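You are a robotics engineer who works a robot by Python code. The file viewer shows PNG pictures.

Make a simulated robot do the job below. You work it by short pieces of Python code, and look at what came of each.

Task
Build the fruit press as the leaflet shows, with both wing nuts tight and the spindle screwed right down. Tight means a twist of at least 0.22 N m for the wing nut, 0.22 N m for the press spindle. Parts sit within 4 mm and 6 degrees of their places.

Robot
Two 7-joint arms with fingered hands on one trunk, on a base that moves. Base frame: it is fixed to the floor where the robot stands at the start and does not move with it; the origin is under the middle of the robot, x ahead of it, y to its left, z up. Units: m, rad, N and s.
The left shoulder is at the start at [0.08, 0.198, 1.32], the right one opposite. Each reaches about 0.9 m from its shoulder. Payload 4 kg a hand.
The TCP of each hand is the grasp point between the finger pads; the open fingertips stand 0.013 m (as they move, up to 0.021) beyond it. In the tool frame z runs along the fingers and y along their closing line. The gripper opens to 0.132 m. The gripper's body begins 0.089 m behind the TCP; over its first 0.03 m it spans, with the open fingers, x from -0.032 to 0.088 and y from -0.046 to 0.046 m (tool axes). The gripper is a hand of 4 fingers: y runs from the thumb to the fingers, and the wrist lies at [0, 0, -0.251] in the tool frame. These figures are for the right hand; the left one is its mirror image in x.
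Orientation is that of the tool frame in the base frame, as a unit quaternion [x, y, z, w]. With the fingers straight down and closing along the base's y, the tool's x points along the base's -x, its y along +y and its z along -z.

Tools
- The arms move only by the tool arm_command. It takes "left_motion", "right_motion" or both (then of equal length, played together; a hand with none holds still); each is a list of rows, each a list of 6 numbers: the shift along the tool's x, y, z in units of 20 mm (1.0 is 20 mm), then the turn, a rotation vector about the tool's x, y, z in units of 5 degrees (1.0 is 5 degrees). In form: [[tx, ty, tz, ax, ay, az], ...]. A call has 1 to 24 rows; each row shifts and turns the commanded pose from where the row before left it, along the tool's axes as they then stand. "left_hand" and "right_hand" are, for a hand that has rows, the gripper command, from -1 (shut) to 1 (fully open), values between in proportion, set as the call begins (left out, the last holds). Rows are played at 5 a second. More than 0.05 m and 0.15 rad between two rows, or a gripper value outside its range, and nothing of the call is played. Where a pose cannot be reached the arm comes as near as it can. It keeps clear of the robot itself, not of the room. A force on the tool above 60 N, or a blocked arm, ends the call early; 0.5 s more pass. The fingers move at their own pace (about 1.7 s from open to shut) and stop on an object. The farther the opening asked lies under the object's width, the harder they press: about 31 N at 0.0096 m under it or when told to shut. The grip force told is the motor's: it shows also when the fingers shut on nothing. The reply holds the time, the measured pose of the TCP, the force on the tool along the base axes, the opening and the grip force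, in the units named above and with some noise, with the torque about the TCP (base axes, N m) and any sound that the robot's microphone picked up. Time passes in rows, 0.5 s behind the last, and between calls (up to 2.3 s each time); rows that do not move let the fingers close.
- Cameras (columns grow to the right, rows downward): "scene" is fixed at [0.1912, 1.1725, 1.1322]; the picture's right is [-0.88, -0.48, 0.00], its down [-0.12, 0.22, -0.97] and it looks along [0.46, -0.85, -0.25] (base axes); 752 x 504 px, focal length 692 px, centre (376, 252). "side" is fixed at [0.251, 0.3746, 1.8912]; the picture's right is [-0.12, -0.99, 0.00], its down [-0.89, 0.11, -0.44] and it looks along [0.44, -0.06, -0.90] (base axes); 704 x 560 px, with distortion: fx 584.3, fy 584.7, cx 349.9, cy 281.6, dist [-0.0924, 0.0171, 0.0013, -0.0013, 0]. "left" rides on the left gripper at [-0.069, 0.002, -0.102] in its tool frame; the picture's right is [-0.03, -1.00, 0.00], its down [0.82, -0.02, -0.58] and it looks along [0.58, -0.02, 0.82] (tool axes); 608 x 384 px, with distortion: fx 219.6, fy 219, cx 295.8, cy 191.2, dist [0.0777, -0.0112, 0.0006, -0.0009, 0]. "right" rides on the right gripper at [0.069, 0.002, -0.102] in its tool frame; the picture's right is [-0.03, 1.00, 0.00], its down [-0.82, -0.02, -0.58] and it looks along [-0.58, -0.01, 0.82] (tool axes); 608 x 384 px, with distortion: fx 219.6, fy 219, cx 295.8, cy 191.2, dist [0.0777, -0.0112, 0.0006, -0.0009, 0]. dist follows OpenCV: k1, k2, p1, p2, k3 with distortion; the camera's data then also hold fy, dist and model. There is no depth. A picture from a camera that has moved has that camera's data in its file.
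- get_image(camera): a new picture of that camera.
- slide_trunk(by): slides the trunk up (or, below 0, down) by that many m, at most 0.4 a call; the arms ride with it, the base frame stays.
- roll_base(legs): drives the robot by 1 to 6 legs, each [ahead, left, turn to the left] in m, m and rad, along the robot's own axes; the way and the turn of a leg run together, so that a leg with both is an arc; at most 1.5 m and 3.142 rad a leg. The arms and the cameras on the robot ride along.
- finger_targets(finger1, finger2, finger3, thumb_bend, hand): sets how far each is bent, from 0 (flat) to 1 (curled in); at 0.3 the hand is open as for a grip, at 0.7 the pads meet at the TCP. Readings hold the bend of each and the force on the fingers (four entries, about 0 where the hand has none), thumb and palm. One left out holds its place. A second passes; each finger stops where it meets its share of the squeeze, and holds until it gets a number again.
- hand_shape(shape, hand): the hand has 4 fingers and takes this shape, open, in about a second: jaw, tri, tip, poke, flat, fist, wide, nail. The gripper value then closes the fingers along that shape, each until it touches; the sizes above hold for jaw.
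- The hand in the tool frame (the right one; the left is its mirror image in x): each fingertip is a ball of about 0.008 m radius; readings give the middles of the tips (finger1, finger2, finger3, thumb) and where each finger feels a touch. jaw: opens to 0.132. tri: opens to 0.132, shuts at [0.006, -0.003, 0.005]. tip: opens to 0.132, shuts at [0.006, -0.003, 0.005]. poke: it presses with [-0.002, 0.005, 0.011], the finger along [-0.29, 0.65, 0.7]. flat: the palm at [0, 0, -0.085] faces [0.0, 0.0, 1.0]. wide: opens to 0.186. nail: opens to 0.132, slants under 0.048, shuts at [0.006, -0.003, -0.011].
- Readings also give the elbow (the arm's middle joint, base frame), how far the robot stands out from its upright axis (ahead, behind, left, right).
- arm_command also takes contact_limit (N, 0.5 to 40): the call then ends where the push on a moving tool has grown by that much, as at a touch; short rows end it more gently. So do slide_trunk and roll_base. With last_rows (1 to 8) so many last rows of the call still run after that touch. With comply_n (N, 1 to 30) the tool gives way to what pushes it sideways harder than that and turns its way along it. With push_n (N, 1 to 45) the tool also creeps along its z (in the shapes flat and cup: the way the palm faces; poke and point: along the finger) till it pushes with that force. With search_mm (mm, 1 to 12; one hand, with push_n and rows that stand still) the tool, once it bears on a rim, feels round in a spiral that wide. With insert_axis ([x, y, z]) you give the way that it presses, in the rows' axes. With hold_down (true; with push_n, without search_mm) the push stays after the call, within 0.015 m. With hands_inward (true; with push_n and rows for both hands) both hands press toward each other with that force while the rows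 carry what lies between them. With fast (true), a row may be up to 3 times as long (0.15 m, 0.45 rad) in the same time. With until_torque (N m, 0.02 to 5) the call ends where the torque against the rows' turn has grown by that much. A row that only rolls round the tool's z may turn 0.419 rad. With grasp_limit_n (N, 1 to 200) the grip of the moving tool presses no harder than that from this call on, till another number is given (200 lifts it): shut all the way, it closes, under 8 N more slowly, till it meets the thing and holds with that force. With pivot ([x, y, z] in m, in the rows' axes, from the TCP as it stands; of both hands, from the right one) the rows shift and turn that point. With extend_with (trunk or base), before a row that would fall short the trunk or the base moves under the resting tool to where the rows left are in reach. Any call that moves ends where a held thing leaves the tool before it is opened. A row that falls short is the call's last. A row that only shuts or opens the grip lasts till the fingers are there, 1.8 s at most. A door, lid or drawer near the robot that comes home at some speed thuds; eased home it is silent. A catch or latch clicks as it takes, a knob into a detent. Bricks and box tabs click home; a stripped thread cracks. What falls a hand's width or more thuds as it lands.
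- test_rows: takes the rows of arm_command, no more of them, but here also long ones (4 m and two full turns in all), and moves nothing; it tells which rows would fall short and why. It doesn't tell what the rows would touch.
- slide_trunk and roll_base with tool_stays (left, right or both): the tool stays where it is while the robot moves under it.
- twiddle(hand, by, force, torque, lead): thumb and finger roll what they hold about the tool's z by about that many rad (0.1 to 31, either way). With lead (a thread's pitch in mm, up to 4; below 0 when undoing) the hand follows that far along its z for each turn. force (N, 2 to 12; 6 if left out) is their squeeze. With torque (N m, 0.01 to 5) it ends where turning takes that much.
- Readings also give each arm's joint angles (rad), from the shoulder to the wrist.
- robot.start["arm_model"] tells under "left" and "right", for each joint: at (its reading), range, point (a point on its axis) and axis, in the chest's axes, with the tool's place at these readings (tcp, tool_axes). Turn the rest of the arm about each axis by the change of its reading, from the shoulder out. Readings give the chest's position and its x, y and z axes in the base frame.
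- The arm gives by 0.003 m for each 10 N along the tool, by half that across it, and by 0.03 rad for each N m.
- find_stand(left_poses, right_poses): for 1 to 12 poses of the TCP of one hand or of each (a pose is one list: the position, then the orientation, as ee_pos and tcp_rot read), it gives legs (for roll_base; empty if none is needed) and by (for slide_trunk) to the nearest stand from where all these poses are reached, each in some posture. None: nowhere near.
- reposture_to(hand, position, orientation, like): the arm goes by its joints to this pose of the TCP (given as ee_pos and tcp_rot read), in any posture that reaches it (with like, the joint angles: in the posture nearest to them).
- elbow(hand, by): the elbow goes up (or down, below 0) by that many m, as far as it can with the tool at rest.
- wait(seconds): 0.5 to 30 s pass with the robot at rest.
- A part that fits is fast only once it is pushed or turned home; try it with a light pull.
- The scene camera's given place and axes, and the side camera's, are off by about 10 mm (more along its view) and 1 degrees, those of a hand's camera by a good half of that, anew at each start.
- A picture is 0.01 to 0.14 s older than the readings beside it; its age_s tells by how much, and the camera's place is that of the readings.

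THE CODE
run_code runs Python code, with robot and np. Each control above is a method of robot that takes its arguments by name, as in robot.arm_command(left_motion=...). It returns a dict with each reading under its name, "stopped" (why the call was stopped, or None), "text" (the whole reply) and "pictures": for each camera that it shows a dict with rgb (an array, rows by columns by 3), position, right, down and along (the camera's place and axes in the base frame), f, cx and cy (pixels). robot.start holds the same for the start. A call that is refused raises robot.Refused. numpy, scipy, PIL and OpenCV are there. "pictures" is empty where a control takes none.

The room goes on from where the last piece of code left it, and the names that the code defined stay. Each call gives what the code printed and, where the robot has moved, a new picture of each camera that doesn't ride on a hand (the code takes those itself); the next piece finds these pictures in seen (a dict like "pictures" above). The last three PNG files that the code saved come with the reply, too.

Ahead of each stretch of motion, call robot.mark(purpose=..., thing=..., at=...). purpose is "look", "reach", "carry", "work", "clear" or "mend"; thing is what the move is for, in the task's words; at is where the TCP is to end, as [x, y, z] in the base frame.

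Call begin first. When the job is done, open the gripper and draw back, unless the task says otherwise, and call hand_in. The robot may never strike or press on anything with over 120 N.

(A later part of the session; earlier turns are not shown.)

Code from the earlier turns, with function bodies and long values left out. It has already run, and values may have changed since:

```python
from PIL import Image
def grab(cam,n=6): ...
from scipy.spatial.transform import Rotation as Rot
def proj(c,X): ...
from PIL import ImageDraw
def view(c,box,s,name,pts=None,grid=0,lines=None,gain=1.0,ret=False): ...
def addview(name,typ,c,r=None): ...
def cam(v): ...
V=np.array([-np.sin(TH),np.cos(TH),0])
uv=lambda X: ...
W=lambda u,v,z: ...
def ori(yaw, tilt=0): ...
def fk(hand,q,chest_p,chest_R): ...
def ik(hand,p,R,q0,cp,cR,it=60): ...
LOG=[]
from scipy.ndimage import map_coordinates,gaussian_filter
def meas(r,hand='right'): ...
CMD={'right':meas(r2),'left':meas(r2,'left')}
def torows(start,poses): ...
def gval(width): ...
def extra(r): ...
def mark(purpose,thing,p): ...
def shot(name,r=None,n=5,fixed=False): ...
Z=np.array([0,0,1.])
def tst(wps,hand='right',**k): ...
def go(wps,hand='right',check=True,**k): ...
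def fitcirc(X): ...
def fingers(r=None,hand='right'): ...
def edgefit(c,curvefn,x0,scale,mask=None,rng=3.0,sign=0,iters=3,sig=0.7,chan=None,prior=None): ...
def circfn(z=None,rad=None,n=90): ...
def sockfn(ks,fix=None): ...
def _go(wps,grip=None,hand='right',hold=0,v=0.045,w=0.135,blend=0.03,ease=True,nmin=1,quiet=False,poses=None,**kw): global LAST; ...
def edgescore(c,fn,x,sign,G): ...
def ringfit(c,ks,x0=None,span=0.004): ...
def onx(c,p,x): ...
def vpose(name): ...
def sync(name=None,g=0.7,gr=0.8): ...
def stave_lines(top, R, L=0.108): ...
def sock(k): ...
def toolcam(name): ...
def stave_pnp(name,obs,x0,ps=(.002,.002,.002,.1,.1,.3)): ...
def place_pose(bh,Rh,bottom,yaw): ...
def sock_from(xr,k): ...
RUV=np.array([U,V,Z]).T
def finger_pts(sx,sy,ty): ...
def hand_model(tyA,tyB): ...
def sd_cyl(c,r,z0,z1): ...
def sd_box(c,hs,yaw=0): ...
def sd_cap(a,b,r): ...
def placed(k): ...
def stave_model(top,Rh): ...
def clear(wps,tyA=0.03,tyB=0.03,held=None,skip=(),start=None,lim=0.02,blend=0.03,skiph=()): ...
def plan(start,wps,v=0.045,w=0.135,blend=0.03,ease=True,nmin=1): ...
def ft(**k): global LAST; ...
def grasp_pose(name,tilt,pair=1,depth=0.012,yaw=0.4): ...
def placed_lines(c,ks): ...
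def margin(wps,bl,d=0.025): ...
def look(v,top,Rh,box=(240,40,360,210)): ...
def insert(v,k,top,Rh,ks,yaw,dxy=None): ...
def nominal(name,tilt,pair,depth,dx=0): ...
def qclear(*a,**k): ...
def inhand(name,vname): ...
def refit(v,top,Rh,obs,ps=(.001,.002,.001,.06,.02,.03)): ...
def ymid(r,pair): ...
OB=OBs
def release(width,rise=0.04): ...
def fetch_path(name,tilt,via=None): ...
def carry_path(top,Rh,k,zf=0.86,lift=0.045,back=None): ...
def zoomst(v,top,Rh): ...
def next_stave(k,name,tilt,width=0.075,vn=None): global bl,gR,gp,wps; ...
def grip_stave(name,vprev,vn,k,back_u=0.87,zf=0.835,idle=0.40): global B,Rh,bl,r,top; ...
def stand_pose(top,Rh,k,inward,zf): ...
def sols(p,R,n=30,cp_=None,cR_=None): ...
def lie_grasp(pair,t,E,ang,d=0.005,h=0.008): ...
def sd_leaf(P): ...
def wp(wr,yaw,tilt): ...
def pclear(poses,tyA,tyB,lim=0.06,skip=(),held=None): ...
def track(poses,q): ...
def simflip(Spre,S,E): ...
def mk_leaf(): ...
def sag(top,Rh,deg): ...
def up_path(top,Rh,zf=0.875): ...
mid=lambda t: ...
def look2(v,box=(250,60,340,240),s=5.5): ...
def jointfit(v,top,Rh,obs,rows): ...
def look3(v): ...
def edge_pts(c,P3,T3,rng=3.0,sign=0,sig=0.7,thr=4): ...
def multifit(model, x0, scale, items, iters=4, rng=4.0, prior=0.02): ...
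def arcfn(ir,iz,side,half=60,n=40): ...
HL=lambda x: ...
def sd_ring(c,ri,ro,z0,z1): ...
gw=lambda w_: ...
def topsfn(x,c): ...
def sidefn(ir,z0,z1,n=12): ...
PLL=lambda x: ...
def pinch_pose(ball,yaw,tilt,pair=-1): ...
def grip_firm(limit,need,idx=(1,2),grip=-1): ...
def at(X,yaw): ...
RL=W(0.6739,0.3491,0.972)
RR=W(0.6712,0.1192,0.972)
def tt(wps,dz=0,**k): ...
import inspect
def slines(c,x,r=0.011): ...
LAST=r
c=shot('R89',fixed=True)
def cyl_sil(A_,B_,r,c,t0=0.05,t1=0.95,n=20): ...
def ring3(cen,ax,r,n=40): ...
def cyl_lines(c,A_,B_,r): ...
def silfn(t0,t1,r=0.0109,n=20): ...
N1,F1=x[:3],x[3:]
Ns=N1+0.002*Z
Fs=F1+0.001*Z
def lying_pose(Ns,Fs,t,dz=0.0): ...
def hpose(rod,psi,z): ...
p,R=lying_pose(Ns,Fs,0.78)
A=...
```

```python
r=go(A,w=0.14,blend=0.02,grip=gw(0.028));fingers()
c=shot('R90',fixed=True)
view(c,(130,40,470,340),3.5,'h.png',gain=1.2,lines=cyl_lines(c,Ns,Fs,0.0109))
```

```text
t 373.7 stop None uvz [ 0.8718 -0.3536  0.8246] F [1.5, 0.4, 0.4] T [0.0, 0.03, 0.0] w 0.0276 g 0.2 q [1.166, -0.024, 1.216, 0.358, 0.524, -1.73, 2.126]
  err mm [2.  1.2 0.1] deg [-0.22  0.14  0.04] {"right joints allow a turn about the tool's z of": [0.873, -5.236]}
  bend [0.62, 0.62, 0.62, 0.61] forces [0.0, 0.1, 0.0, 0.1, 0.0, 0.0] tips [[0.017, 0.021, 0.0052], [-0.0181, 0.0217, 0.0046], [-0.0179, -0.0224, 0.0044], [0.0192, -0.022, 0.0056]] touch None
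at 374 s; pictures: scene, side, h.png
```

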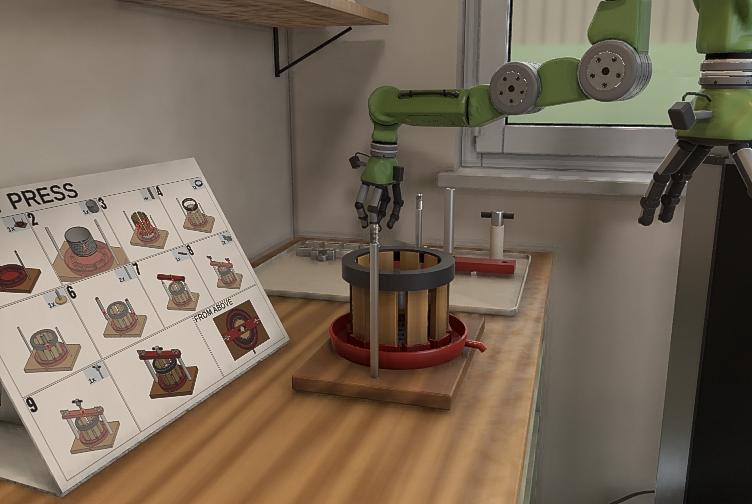

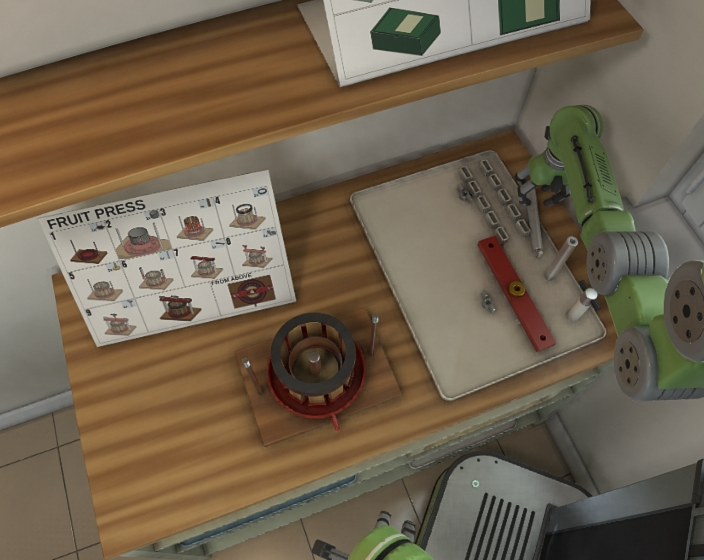

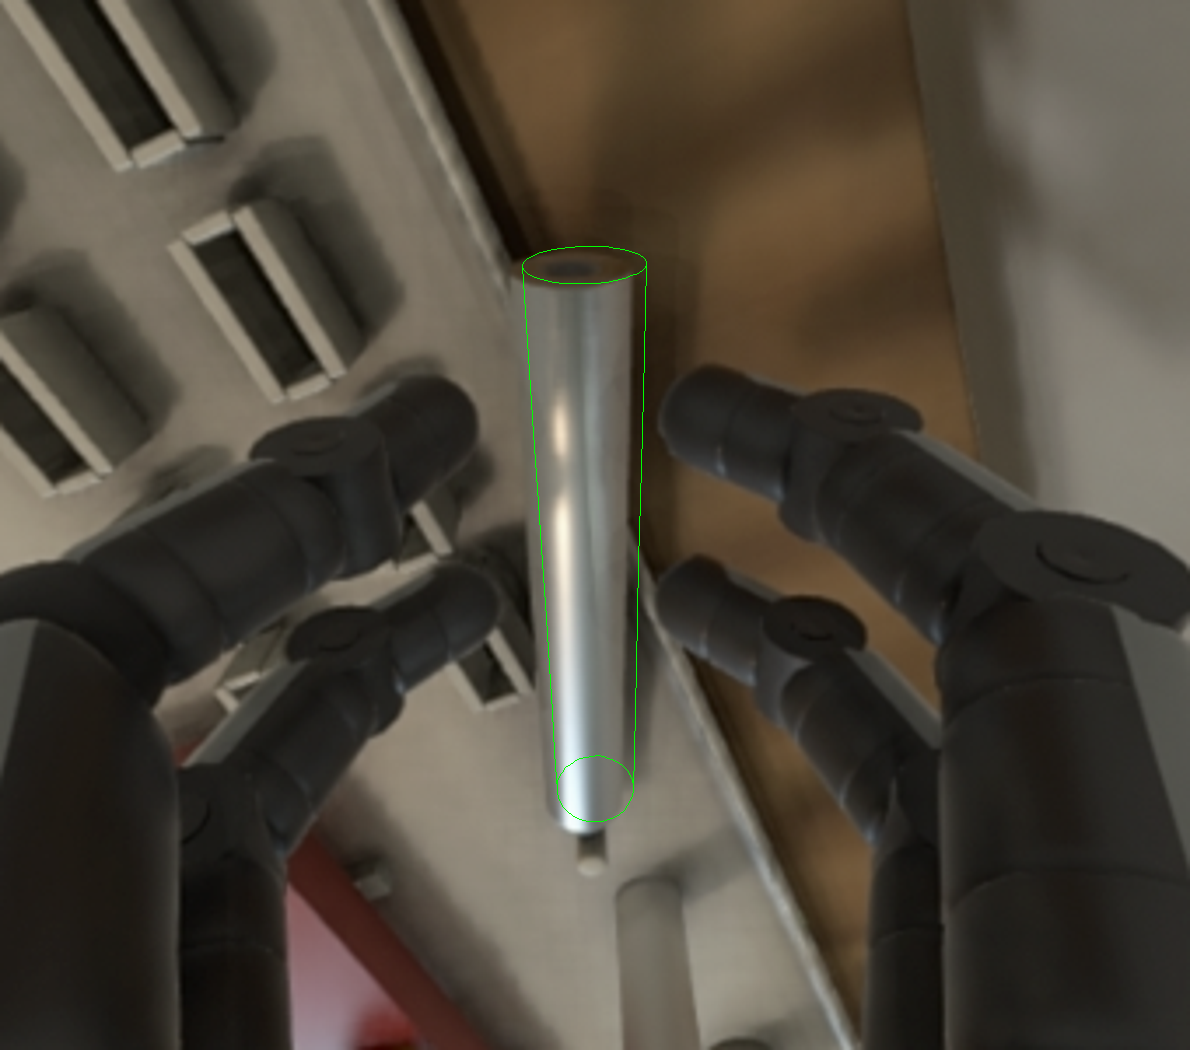

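```python
c=cam('R90')
def endfn(which,r=0.0109,half=70,n=16,flip=False):
    def mk(x,c):
        def g(y):
            A_,B_=(y[:3],y[3:6]) if which==0 else (y[3:6],y[:3]);ax=(A_-B_)/np.linalg.norm(A_-B_)
            d=c['position']-A_;d=d-ax*(d@ax);e1=d/np.linalg.norm(d)*(-1 if flip else 1);e2=np.cross(ax,e1);t=np.radians(np.linspace(-half,half,n))[:,None]
            return A_+r*(np.cos(t)*e1+np.sin(t)*e2),-np.sin(t)*e1+np.cos(t)*e2
        return g
    return mk
p,R=vpose('R90')
x0=np.r_[Ns-0.003*R[:,1],Fs-0.0022*R[:,1]]
for rr in (0.0107,0.011):
    x=multifit(None,x0,[0.002]*6,[('R90',silfn(0.03,0.97,rr,40),1),('R90',endfn(0,rr),1),('R90',endfn(1,rr),1)],rng=2.5,prior=0.05)
    print(rr,uv(x[:3]),uv(x[3:]),np.linalg.norm(x[3:]-x[:3]),'tool',R.T@(x[:3]-p),R.T@(x[3:]-p))
xa=x
x=multifit(None,x,[0.002]*6,[('R90',silfn(0.03,0.97,0.0109,40),1),('R90',endfn(0),1),('R90',endfn(1),1),('R88',endfn(0),1),('R88',endfn(1),1),('R89S',silfn(0.5,0.85),0.5)],rng=2.5,prior=0.05)
print(uv(x[:3]),uv(x[3:]),np.linalg.norm(x[3:]-x[:3]),'tool',R.T@(x[:3]-p),R.T@(x[3:]-p));xb=x
def boxlines(c,cen,hs,dv=0):
    P=np.array([W(cen[0]+a*hs[0],cen[1]+dv+b*hs[1],cen[2]+hs[2]) for a,b in ((1,1),(1,-1),(-1,-1),(-1,1),(1,1))]);return proj(c,P)
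L=cyl_lines(c,x[:3],x[3:],0.0109)+[boxlines(c,(u_,-0.3107,0.775),(0.018,0.009,0.01),0.002) for u_ in (0.8269,0.8718,0.9167)]
view(c,(160,60,400,300),4.5,'h.png',gain=1.3,lines=L)
```

```text
[('R90', 64, 0.21), ('R90', 13, 0.1), ('R90', 15, 0.2)]
0.0107 [ 0.7681 -0.3123  0.7793] [ 0.9043 -0.3654  0.7929] 0.14680508216232172 tool [-0.1145 -0.0011  0.034 ] [0.0323 0.0001 0.0365]
[('R90', 64, 0.2), ('R90', 13, 0.1), ('R90', 15, 0.21)]
0.011 [ 0.7637 -0.3105  0.775 ] [ 0.9037 -0.3651  0.789 ] 0.15091435416716126 tool [-0.1197 -0.0013  0.0378] [0.0312 0.     0.0403]
[('R90', 64, 0.25), ('R90', 13, 0.09), ('R90', 15, 0.2), ('R88', 9, 0.39), ('R88', 11, 0.82), ('R89S', 28, 0.54)]
[ 0.7653 -0.3112  0.7766] [ 0.9041 -0.3653  0.7913] 0.14968607270360562 tool [-0.1177 -0.0012  0.0364] [0.0319 0.     0.038 ]
at 374 s; pictures: h.png
```

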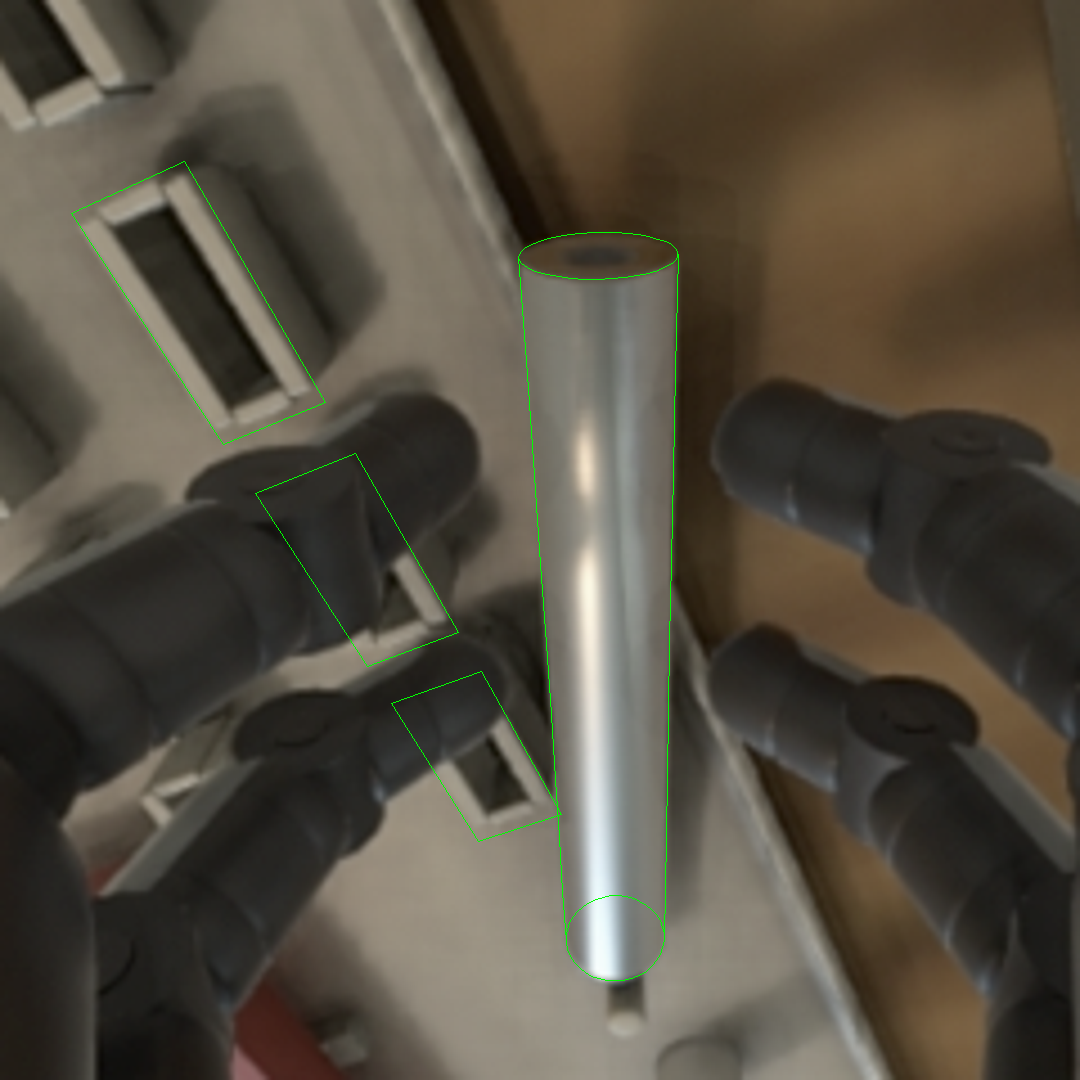

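```python
pv,Rv=vpose('R90');pc,Rc_=CMD['right']
Nt=pv+Rv@np.array([-0.1182,-0.0012,0.037]);Ft=pv+Rv@np.array([0.0317,0,0.039])
tgt=pc+Rc_@np.array([0.0,0.0,0.0335])
r=go([(tgt,Rc_)],v=0.02,contact_limit=3);fingers()
c=shot('R91',fixed=True)
p,R=vpose('R91');print('tool',R.T@(Nt-p),R.T@(Ft-p))
x=multifit(None,np.r_[Nt,Ft],[0.002]*6,[('R91',silfn(0.03,0.97,0.0109,40),1),('R91',endfn(0),1),('R91',endfn(1),1)],rng=2.5,prior=0.05)
print(np.linalg.norm(x[3:]-x[:3]),'tool',R.T@(x[:3]-p),R.T@(x[3:]-p))
view(c,(180,70,400,320),4,'h.png',gain=1.3,lines=cyl_lines(c,x[:3],x[3:],0.0109))
```

```text
t 375.4 stop None uvz [ 0.8751 -0.3556  0.7938] F [0.6, -0.3, 0.0] T [-0.02, 0.03, 0.0] w 0.0276 g 0.1 q [1.169, 0.031, 1.101, 0.342, 0.485, -1.627, 2.079]
  err mm [1.8 0.6 2.6] deg [ 0.04 -0.18  0.06] {"right joints allow a turn about the tool's z of": [0.873, -5.236]}
  bend [0.62, 0.62, 0.62, 0.61] forces [0.0, 0.1, 0.1, 0.0, 0.0, 0.1] tips [[0.017, 0.021, 0.0052], [-0.0181, 0.0217, 0.0046], [-0.0179, -0.0224, 0.0044], [0.0192, -0.022, 0.0056]] touch None
tool [-0.1188 -0.0016  0.0044] [ 0.0311 -0.0005  0.0067]
[('R91', 75, 0.21), ('R91', 14, 0.11), ('R91', 14, 0.38)]
0.1475237344581037 tool [-0.1165 -0.0009  0.003 ] [0.031  0.0001 0.0064]
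at 375 s; pictures: scene, side, h.png
```

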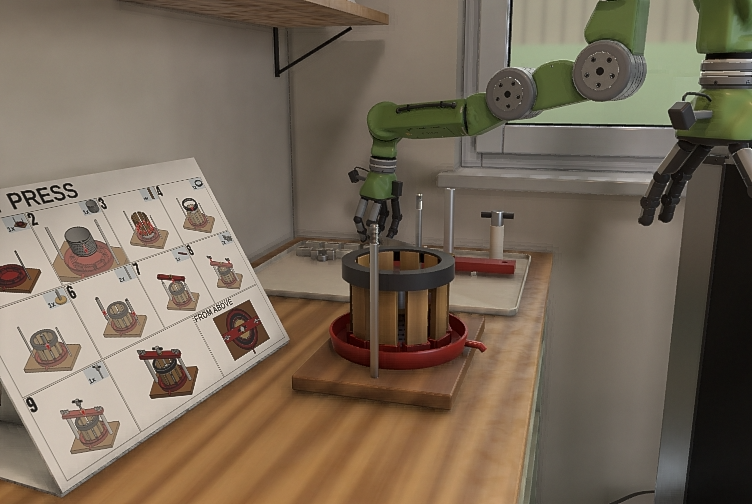

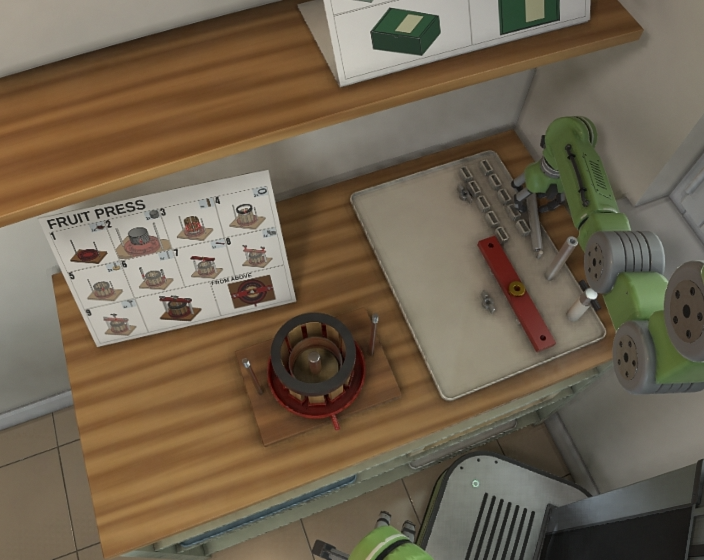

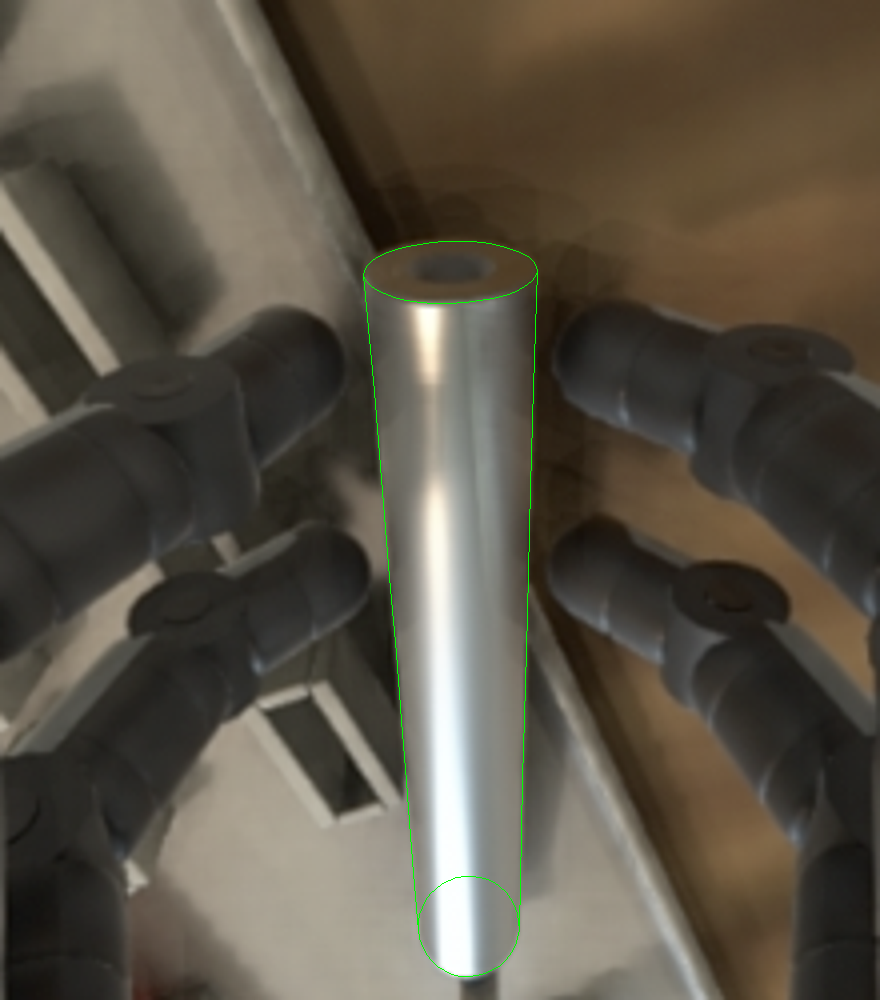

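```python
pc,Rc_=CMD['right']
r=go([(pc+0.002*Rc_[:,2],Rc_)],contact_limit=3);fingers()
r=grip_firm(18,12,idx=(0,1,2,4))
c=shot('R92')
p,R=vpose('R92')
x=multifit(None,x,[0.002]*6,[('R92',silfn(0.03,0.97,0.0109,40),1),('R92',endfn(0),1),('R92',endfn(1),1)],rng=3,prior=0.05)
print(np.linalg.norm(x[3:]-x[:3]),'tool',R.T@(x[:3]-p),R.T@(x[3:]-p))
view(c,(180,70,400,320),4,'h.png',gain=1.3,lines=cyl_lines(c,x[:3],x[3:],0.0109))
```

```text
t 376.1 stop None uvz [ 0.8755 -0.3552  0.7908] F [-0.2, 0.3, 1.0] T [-0.01, -0.04, -0.01] w 0.0276 g 0.1 q [1.168, 0.035, 1.093, 0.34, 0.48, -1.62, 2.075]
  err mm [2.  1.1 1.6] deg [ 0.04 -0.18  0.06] {"right joints allow a turn about the tool's z of": [0.873, -5.236]}
  bend [0.62, 0.62, 0.62, 0.61] forces [0.0, 0.1, 0.1, 0.0, 0.0, 0.0] tips [[0.017, 0.021, 0.0052], [-0.0181, 0.0217, 0.0046], [-0.0179, -0.0224, 0.0044], [0.0192, -0.022, 0.0056]] touch None
t 377.4 stop None uvz [ 0.8753 -0.355   0.7905] F [1.3, 0.6, -0.2] T [-0.03, -0.05, -0.01] w 0.0178 g 18.2 q [1.168, 0.033, 1.094, 0.342, 0.48, -1.618, 2.075]
  bend [0.66, 0.66, 0.66, 0.65] forces [14.9, 15.4, 15.2, 0.1, 15.1, 0.0] tips [[0.0178, 0.0156, 0.0049], [-0.0186, 0.0161, 0.0056], [-0.0179, -0.0156, 0.0039], [0.0185, -0.0147, 0.004]] touch [[0.0178, 0.0111, 0.0057], [-0.0177, 0.0112, 0.005], [-0.0179, -0.0098, 0.0047], [0.0184, -0.0096, 0.004]]
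[('R92', 75, 0.29), ('R92', 14, 0.11), ('R92', 9, 0.48)]
0.1490075642851966 tool [-0.1184 -0.0005  0.0011] [0.0306 0.0002 0.004 ]
at 377 s; pictures: scene, side, h.png
```

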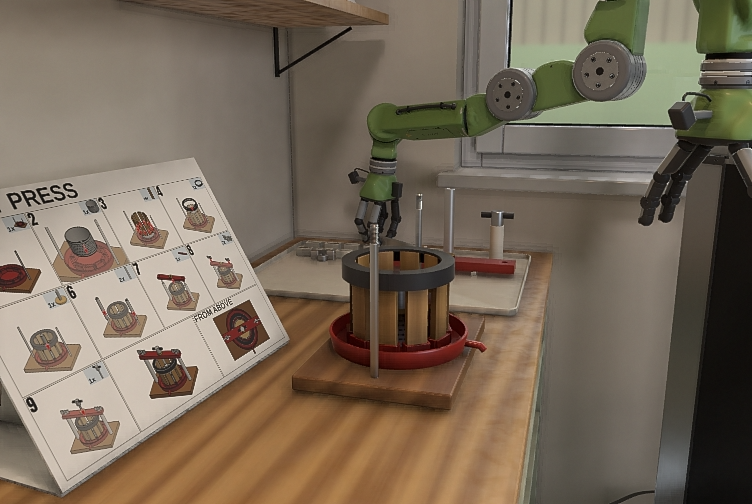

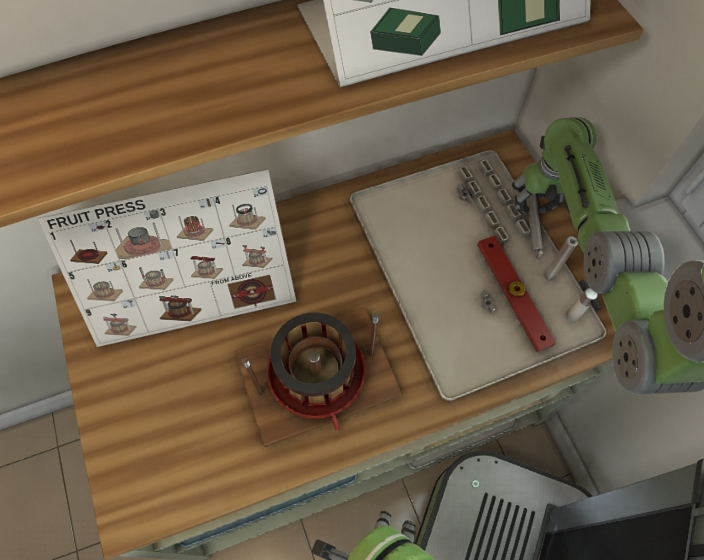

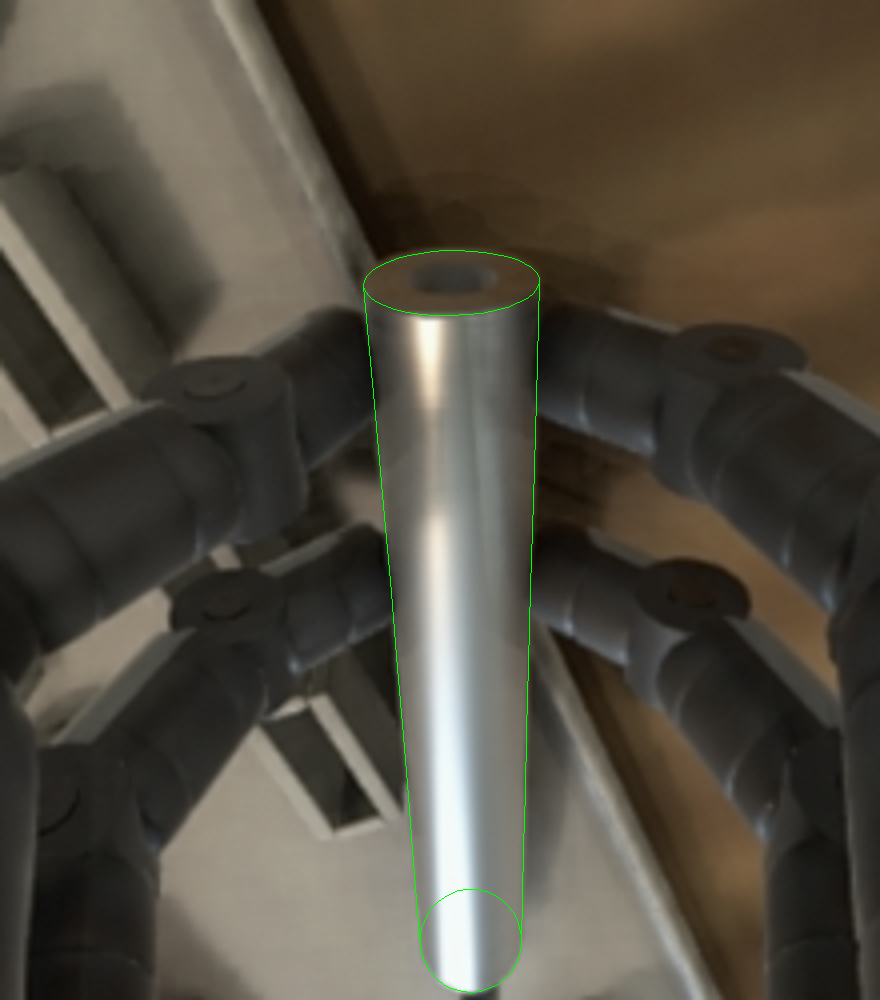

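```python
xt=np.r_[R.T@(x[:3]-p),R.T@(x[3:]-p)]
pc,Rc_=CMD['right']
r=go([(pc+0.032*Z-0.002*V,Rc_)],v=0.02,hold=2);fingers()
def held_fit(name,xt,rng=3,ends=(0,1),t0=0.03,t1=0.97):
    p,R=vpose(name);x=np.r_[p+R@xt[:3],p+R@xt[3:]]
    x=multifit(None,x,[0.002]*6,[(name,silfn(t0,t1,0.0109,40),1)]+[(name,endfn(e),1) for e in ends],rng=rng,prior=0.05)
    o=np.r_[R.T@(x[:3]-p),R.T@(x[3:]-p)];print('L',round(np.linalg.norm(x[3:]-x[:3]),4),'tool',o.round(4));return o,x
c=shot('R93');xt2,x=held_fit('R93',xt)
view(c,(180,70,400,320),4,'h.png',gain=1.3,lines=cyl_lines(c,x[:3],x[3:],0.0109))
```

```text
t 379.1 stop None uvz [ 0.8753 -0.3574  0.8213] F [0.0, -0.5, -0.4] T [0.01, -0.08, -0.01] w 0.0178 g 17.6 q [1.171, -0.002, 1.196, 0.346, 0.518, -1.709, 2.11]
  err mm [1.8 0.8 0.1] deg [ 0.   -0.29  0.06] {'right_mean force': [0.35, -0.02, -1.39], "right joints allow a turn about the tool's z of": [0.873, -5.236]}
  bend [0.66, 0.66, 0.66, 0.65] forces [15.0, 15.3, 15.4, 0.0, 15.0, 0.0] tips [[0.0178, 0.0156, 0.0049], [-0.0186, 0.0161, 0.0056], [-0.0179, -0.0156, 0.0039], [0.0185, -0.0147, 0.004]] touch [[0.0187, 0.0107, 0.0048], [-0.0186, 0.011, 0.0044], [-0.0185, -0.0093, 0.0039], [0.0175, -0.01, 0.0038]]
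[('R93', 63, 0.3), ('R93', 13, 0.31), ('R93', 13, 0.71)]
L 0.1476 tool [-0.1169 -0.0004  0.0005  0.0306  0.0002  0.0039]
at 379 s; pictures: scene, side, h.png
```

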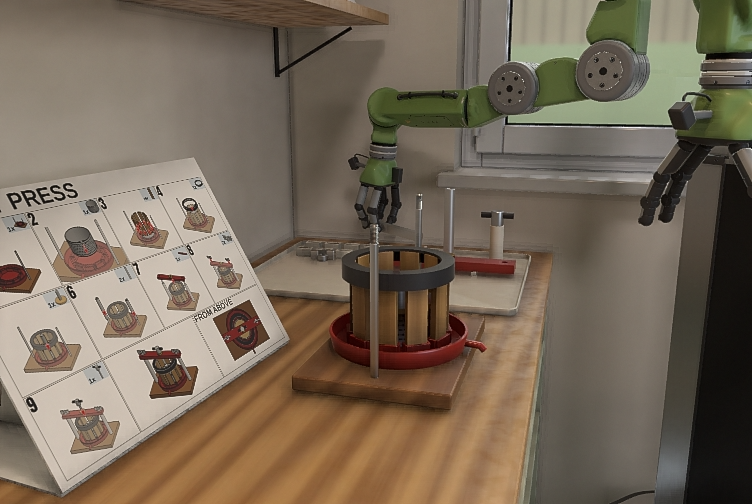

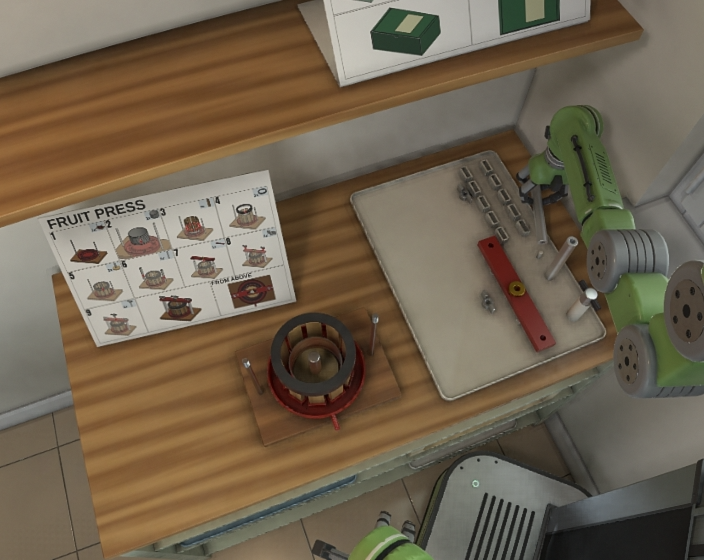

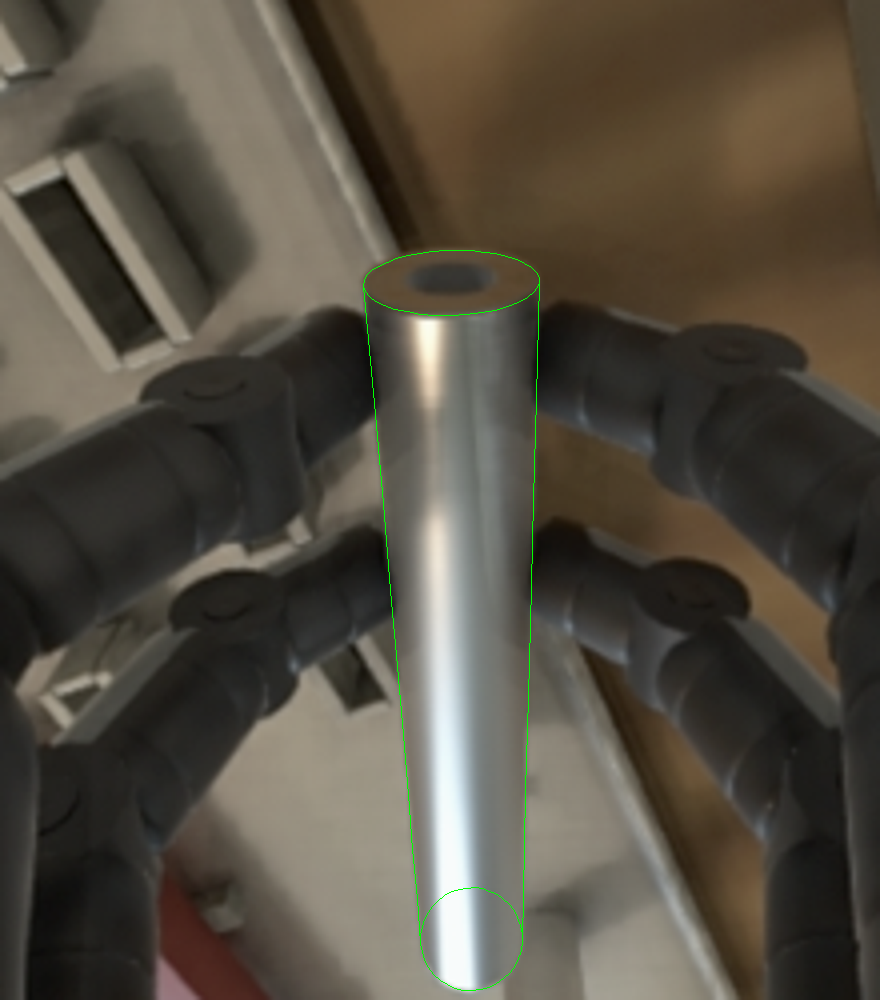

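```python
xt=np.array([-0.1183,-0.0005,0.0013,0.0308,0.0002,0.0043])
def sleeve_pose(xt,bottom,psi):
    a=(xt[3:]-xt[:3]);a/=np.linalg.norm(a);R=ori(psi-180,-90);b=R@a;ax=np.cross(b,Z);R=Rot.from_rotvec(ax/ (np.linalg.norm(ax)+1e-12)*np.arcsin(np.linalg.norm(ax))).as_matrix()@R
    return bottom-R@xt[:3],R
slm=[[*(xt[:3]+(xt[3:]-xt[:3])*t),0.011] for t in np.linspace(0.03,0.97,14)]
for psi in (95,105,115):
    e=sleeve_pose(xt,RR+0.010*Z,psi)
    B=[(W(0.868,-0.335,0.865),ori(-196,-9)),(W(0.84,-0.20,0.925),ori(-160,-28)),(W(0.78,-0.04,1.02),ori(-115,-60)),(W(0.70,0.085,1.112),ori(psi-185,-86)),(e[0]+0.012*Z,e[1]),e]
    bl=[0.02,0.05,0.05,0.02,0.005]
    print(psi,tst(B,blend=bl),tst(B+[(e[0]-0.205*Z,e[1])],blend=bl+[0]))
    print(pclear(plan(CMD['right'],B,blend=bl),0.016,0.016,lim=0.05,held=slm))
    print(pclear([(e[0]-t*Z,e[1]) for t in np.linspace(0,0.2,12)],0.026,0.026,lim=0.06,held=slm))
```

```text
95 None None
[(3.5, 'rodR', 'held', 1.0), (19.6, 'peg1', 'held', 0.0), (29.0, 'hB5', 'held', 0.0), (30.2, 'wallR', 'fingerA+1', 0.0), (34.2, 'sleeve2', 'held', 0.09), (36.2, 'hB4', 'fingerB-1', 0.0), (43.4, 'trayR', 'held', 0.0), (43.7, 'trayF', 'held', 0.0), (44.7, 'hB3', 'fingerA-1', 0.0), (48.7, 'table', 'held', 0.0)]
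[(-16.0, 'rodR', 'held', 0.18), (-5.5, 'board', 'held', 1.0), (11.3, 'pan', 'held', 1.0), (15.5, 'table', 'held', 1.0), (29.8, 'hoop', 'held', 1.0), (38.0, 's5', 'held', 1.0), (41.6, 's6', 'fingerB+1', 1.0), (46.7, 's4', 'fingerB-1', 1.0), (53.2, 'nut1', 'wrist', 1.0), (54.3, 'basket', 'held', 1.0)]
105 None None
[(3.5, 'rodR', 'held', 1.0), (19.6, 'peg1', 'held', 0.0), (29.0, 'hB5', 'held', 0.0), (30.2, 'wallR', 'fingerA+1', 0.0), (34.2, 'sleeve2', 'held', 0.09), (36.2, 'hB4', 'fingerB-1', 0.0), (43.4, 'trayR', 'held', 0.0), (43.7, 'trayF', 'held', 0.0), (44.7, 'hB3', 'fingerA-1', 0.0), (48.7, 'table', 'held', 0.0)]
[(-16.0, 'rodR', 'held', 0.18), (-5.5, 'board', 'held', 1.0), (11.3, 'pan', 'held', 1.0), (15.5, 'table', 'held', 1.0), (26.8, 'hoop', 'fingerB+1', 0.91), (33.9, 's5', 'fingerB+1', 1.0), (37.2, 's6', 'fingerB+1', 1.0), (49.8, 's4', 'held', 1.0), (54.3, 'basket', 'held', 1.0)]
115 None None
[(3.5, 'rodR', 'held', 1.0), (19.7, 'peg1', 'held', 0.0), (29.0, 'hB5', 'held', 0.0), (30.2, 'wallR', 'fingerA+1', 0.0), (34.2, 'sleeve2', 'held', 0.08), (36.3, 'hB4', 'fingerB-1', 0.0), (43.4, 'trayR', 'held', 0.0), (43.7, 'trayF', 'held', 0.0), (44.7, 'hB3', 'fingerA-1', 0.0), (48.7, 'table', 'held', 0.0)]
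[(-16.0, 'rodR', 'held', 0.18), (-5.5, 'board', 'held', 1.0), (11.3, 'pan', 'held', 1.0), (15.5, 'table', 'held', 1.0), (22.4, 'hoop', 'fingerB+1', 0.91), (29.5, 's5', 'fingerB+1', 1.0), (33.3, 's6', 'fingerB+1', 1.0), (49.8, 's4', 'held', 1.0), (54.3, 'basket', 'held', 1.0)]
at 379 s; pictures: scene, side
```

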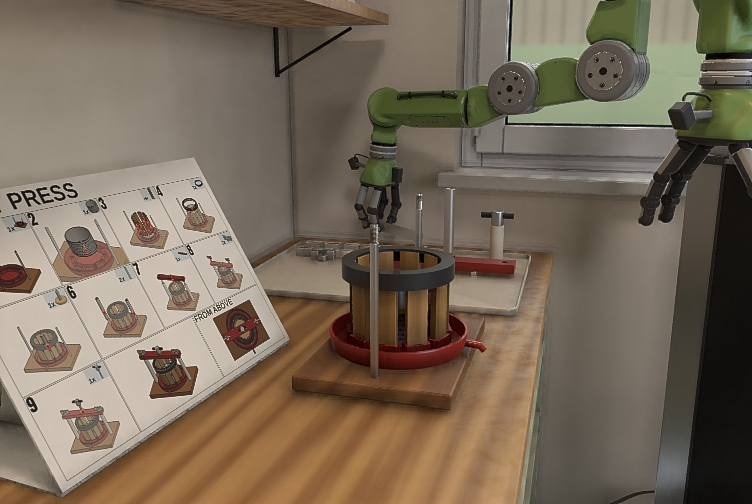

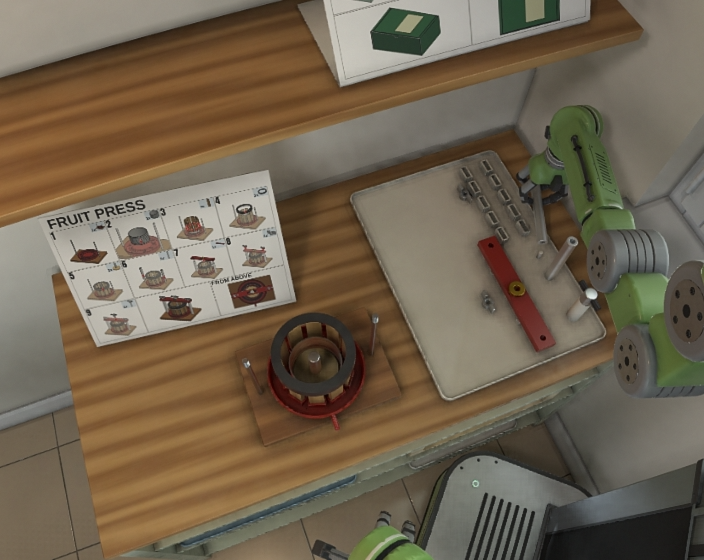

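```python
def armpath(poses,step=3,dz=0,q=None,show_=True):
    cp=np.array(LAST['chest position'])+dz*Z;cR=np.array(LAST['chest axes']).T;q=np.array(LAST['right_joint angles']) if q is None else q;out=[]
    for i,(p,R) in enumerate(poses):
        q,e=ik('right',p,R,q,cp,cR);_,_,P_,_=fk('right',q,cp,cR)
        seg=np.concatenate([np.linspace(P_[a],P_[b],6) for a,b in ((1,2),(2,3),(3,4),(4,5),(5,6))])@RUV
        d=sorted([(round(float((f(seg)-0.06).min()*1000)),n) for n,f in OB.items()])[:2]
        if show_ and (i%step==0 or i==len(poses)-1): print(i,uv(p).round(3),'q',q.round(2),'e',round(e,4),'elb',uv(P_[3]).round(2),'w',uv(P_[5]).round(2),d)
    return q
psi=100;e=sleeve_pose(xt,RR+0.010*Z,psi)
B=[(W(0.868,-0.335,0.865),ori(-196,-9)),(W(0.84,-0.20,0.925),ori(-160,-28)),(W(0.78,-0.04,1.02),ori(-115,-60)),(W(0.70,0.085,1.112),ori(psi-185,-86)),(e[0]+0.012*Z,e[1]),e]
armpath(plan(CMD['right'],B+[(e[0]-0.2*Z,e[1])],blend=bl+[0]))
```

```text
0 [ 0.872 -0.351  0.835] q [ 1.16 -0.06  1.26  0.37  0.54 -1.74  2.11] e 0.0 elb [ 0.55 -0.24  1.12] w [ 0.84 -0.34  1.08] [(37, 'wallR'), (81, 'sill')]
3 [ 0.859 -0.293  0.884] q [ 1.09 -0.42  1.53  0.6   0.61 -1.76  1.94] e 0.0 elb [ 0.5  -0.21  1.12] w [ 0.79 -0.29  1.13] [(78, 'shelf'), (87, 'wallR')]
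6 [ 0.843 -0.216  0.919] q [ 1.   -0.77  1.65  0.91  0.7  -1.66  1.63] e 0.0 elb [ 0.44 -0.19  1.11] w [ 0.74 -0.25  1.15] [(100, 'shelf'), (129, 'sleeve2')]
9 [ 0.82  -0.148  0.956] q [ 1.02 -0.97  1.66  1.14  0.99 -1.64  1.29] e 0.0 elb [ 0.4  -0.19  1.11] w [ 0.7  -0.24  1.15] [(129, 'shelf'), (136, 'wallR')]
12 [ 0.795 -0.081  0.996] q [ 1.03 -1.04  1.64  1.21  1.34 -1.71  1.02] e 0.0 elb [ 0.38 -0.18  1.11] w [ 0.68 -0.24  1.15] [(136, 'wallR'), (141, 'shelf')]
15 [ 0.762 -0.012  1.041] q [ 0.97 -1.01  1.64  1.17  1.7  -1.84  0.87] e 0.0 elb [ 0.39 -0.18  1.11] w [ 0.69 -0.23  1.14] [(138, 'shelf'), (150, 'wallR')]
18 [0.716 0.06  1.094] q [ 0.83 -0.92  1.64  1.05  2.04 -1.94  0.84] e 0.0 elb [ 0.41 -0.19  1.11] w [ 0.71 -0.19  1.13] [(127, 'shelf'), (182, 'sleeve2')]
21 [0.672 0.116 1.072] q [ 0.65 -0.82  1.5   0.93  2.21 -1.91  0.65] e 0.0 elb [ 0.41 -0.19  1.09] w [ 0.72 -0.13  1.07] [(144, 'rodR'), (164, 'sleeve2')]
24 [0.672 0.116 0.954] q [ 0.65 -0.61  1.22  0.7   2.21 -1.92  0.36] e 0.0 elb [ 0.43 -0.18  1.06] w [ 0.72 -0.13  0.95] [(100, 'nut1'), (104, 'beam')]
27 [0.672 0.116 0.9  ] q [ 0.65 -0.46  1.06  0.58  2.21 -1.92  0.22] e 0.0002 elb [ 0.45 -0.18  1.05] w [ 0.72 -0.13  0.9 ] [(47, 'nut1'), (57, 'beam')]
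at 379 s; pictures: none, as the robot has not moved
```

```python
mark('carry','sleeve',e[0]-0.2*Z)
r=go(B,blend=bl,v=0.04);fingers()
c=shot('R94',fixed=True);xt2,x=held_fit('R94',xt)
print(uv(x[:3]),uv(x[3:]))
view(c,(180,100,400,384),4,'h.png',gain=1.3,lines=cyl_lines(c,x[:3],x[3:],0.0109)+cyl_lines(c,RR,RR-0.19*Z,0.005))
c=cam('R94S');view(c,(370,90,470,250),6,'s.png',gain=1.2,lines=cyl_lines(c,x[:3],x[3:],0.0109)+cyl_lines(c,RR,RR-0.19*Z,0.005))
```

```text
t 384.3 stop None uvz [0.6717 0.1186 1.1009] F [-0.7, -0.6, -1.4] T [0.0, 0.02, 0.03] w 0.0176 g 18.4 q [0.646, -0.675, 1.213, 1.286, 2.196, -1.899, 0.862]
  err mm [-0.1  3.   0.6] deg [-0.26  0.16  0.01] {"right joints allow a turn about the tool's z of": [0.524, -4.014]}
  bend [0.66, 0.66, 0.66, 0.65] forces [16.1, 16.0, 16.1, 0.0, 16.0, 0.1] tips [[0.0184, 0.0156, 0.0044], [-0.0181, 0.0145, 0.0057], [-0.0179, -0.0156, 0.0039], [0.0185, -0.0147, 0.004]] touch [[0.0181, 0.0101, 0.0057], [-0.0186, 0.011, 0.0046], [-0.0184, -0.0102, 0.0035], [0.0178, -0.0094, 0.0033]]
[('R94', 68, 0.3), ('R94', 15, 0.18), ('R94', 16, 0.31)]
L 0.1484 tool [-0.1187 -0.0002  0.0005  0.0296 -0.0002  0.0056]
[0.6692 0.1202 0.9821] [0.6685 0.123  1.1305]
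at 384 s; pictures: scene, side, h.png, s.png
```

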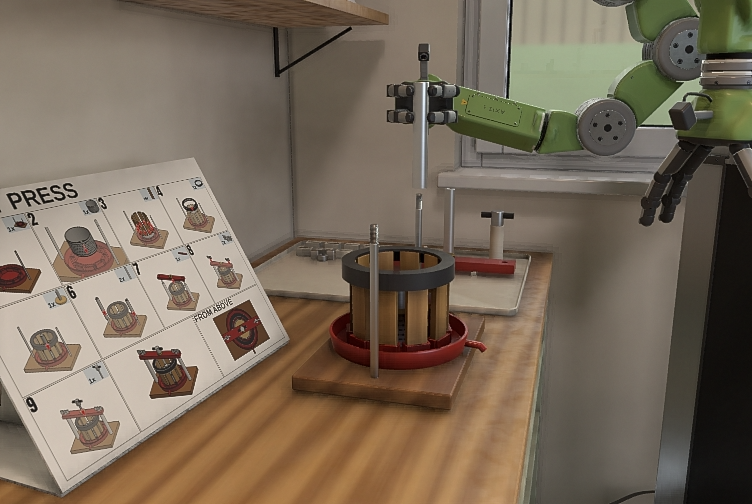

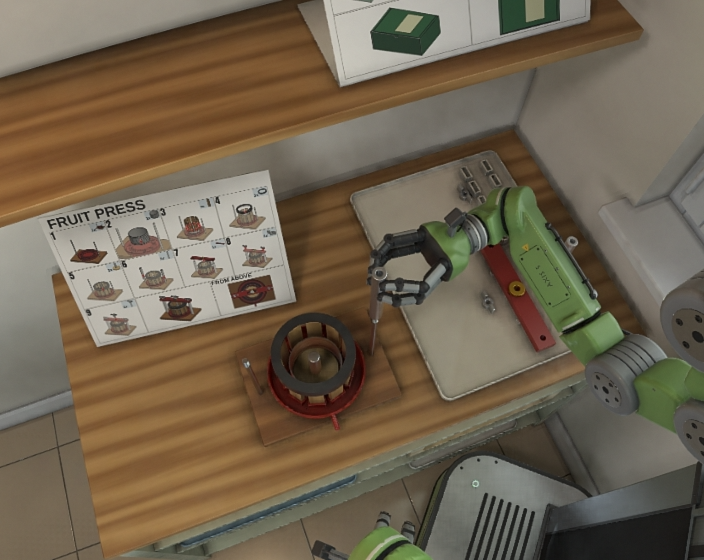

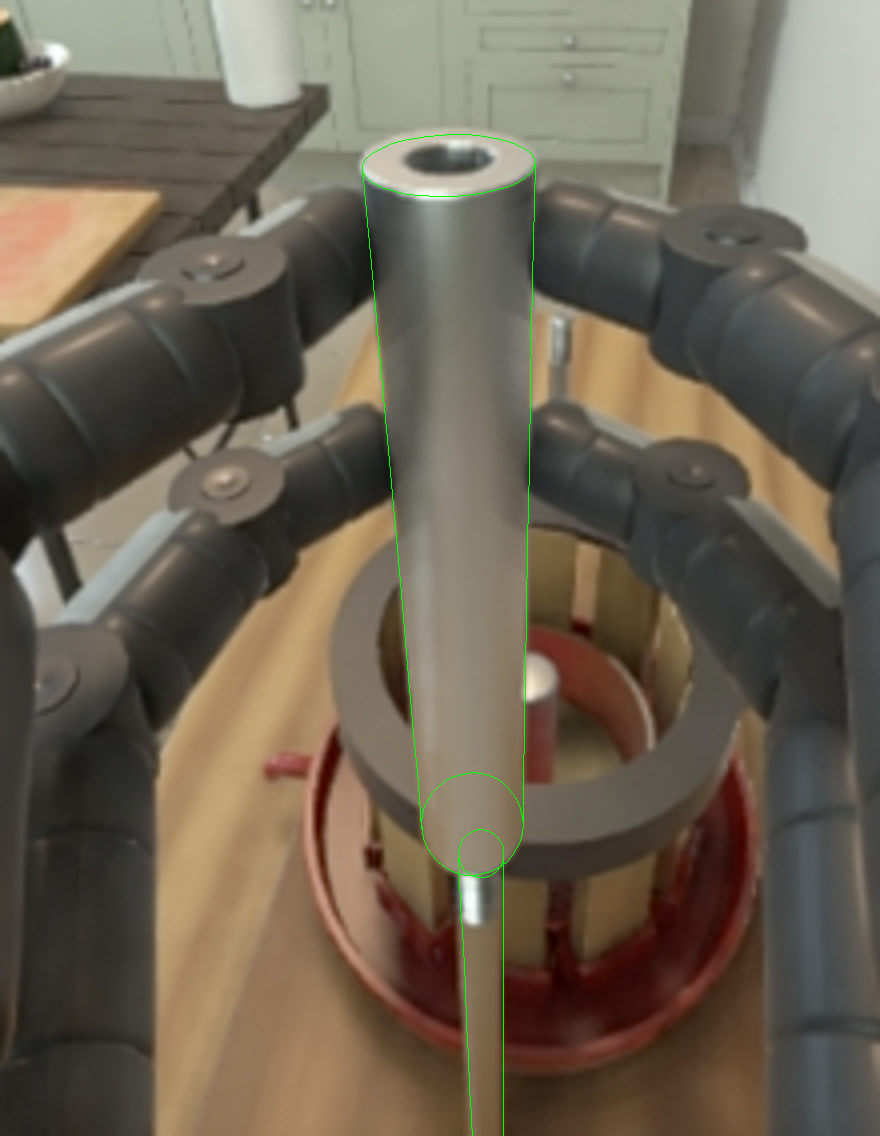

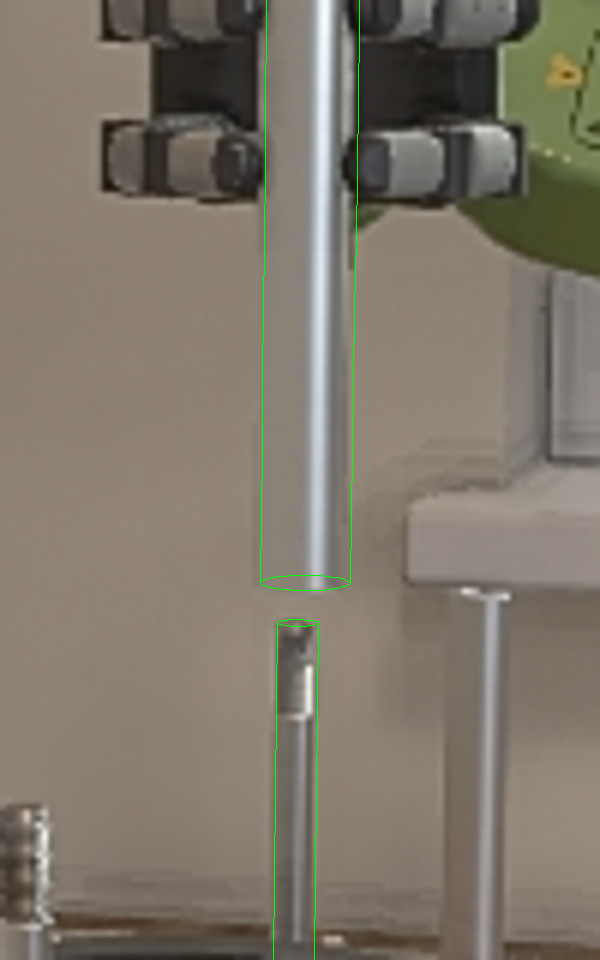

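```python
def rect_strip(c,P0,z0,z1,half=0.03,res=0.0004):
    # picture resampled on the upright plane through P0 that faces the camera
    d=(P0-c['position'])*[1,1,0];d/=np.linalg.norm(d);s=np.cross(d,Z)
    xs=np.arange(-half,half+1e-9,res);zs=np.arange(z1,z0,-res)
    G=np.array([P0[0],P0[1],0])+xs[None,:,None]*s+zs[:,None,None]*Z
    q=proj(c,G.reshape(-1,3)).reshape(len(zs),len(xs),2)
    a=np.stack([map_coordinates(c['rgb'][...,k].astype(float),[q[...,1],q[...,0]],order=3,mode='nearest') for k in range(3)],-1)
    return np.clip(a,0,255),xs,zs,s
def strips(names,P0,z0,z1,half=0.025,res=0.00025,gain=1.0,marks=(0.005,0.0109),name='h.png'):
    ims=[]
    for n in names:
        a,xs,zs,s=rect_strip(cam(n),P0,z0,z1,half,res);lo,hi=np.percentile(a,[1,97]);a=np.clip((a-lo)/(hi-lo),0,1)**(1/gain)*255
        im=Image.fromarray(a.astype(np.uint8));d=ImageDraw.Draw(im)
        for m in marks:
            for sg in (1,-1):
                X=(sg*m+half)/res
                for y in range(0,im.height,40): d.line([(X,y),(X,y+6)],fill=(0,255,0))
        d.text((2,2),n+' right='+str(uv(s)[:2].round(2)),fill=(255,255,0));ims.append(im)
    im=Image.new('RGB',(sum(i.width+6 for i in ims),ims[0].height));o=0
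    for i in ims: im.paste(i,(o,0));o+=i.width+6
    im=im.resize((int(im.width*1.5),int(im.height*1.5)),Image.BICUBIC);im.save(name)
addview('R94D','side',grab('side',12)[0],LAST);addview('R94S','scene',grab('scene',8)[0],LAST)
strips(['R94','R94S','R94D','R89D'],RR,0.88,1.07)
```

```text
at 384 s; pictures: h.png
```

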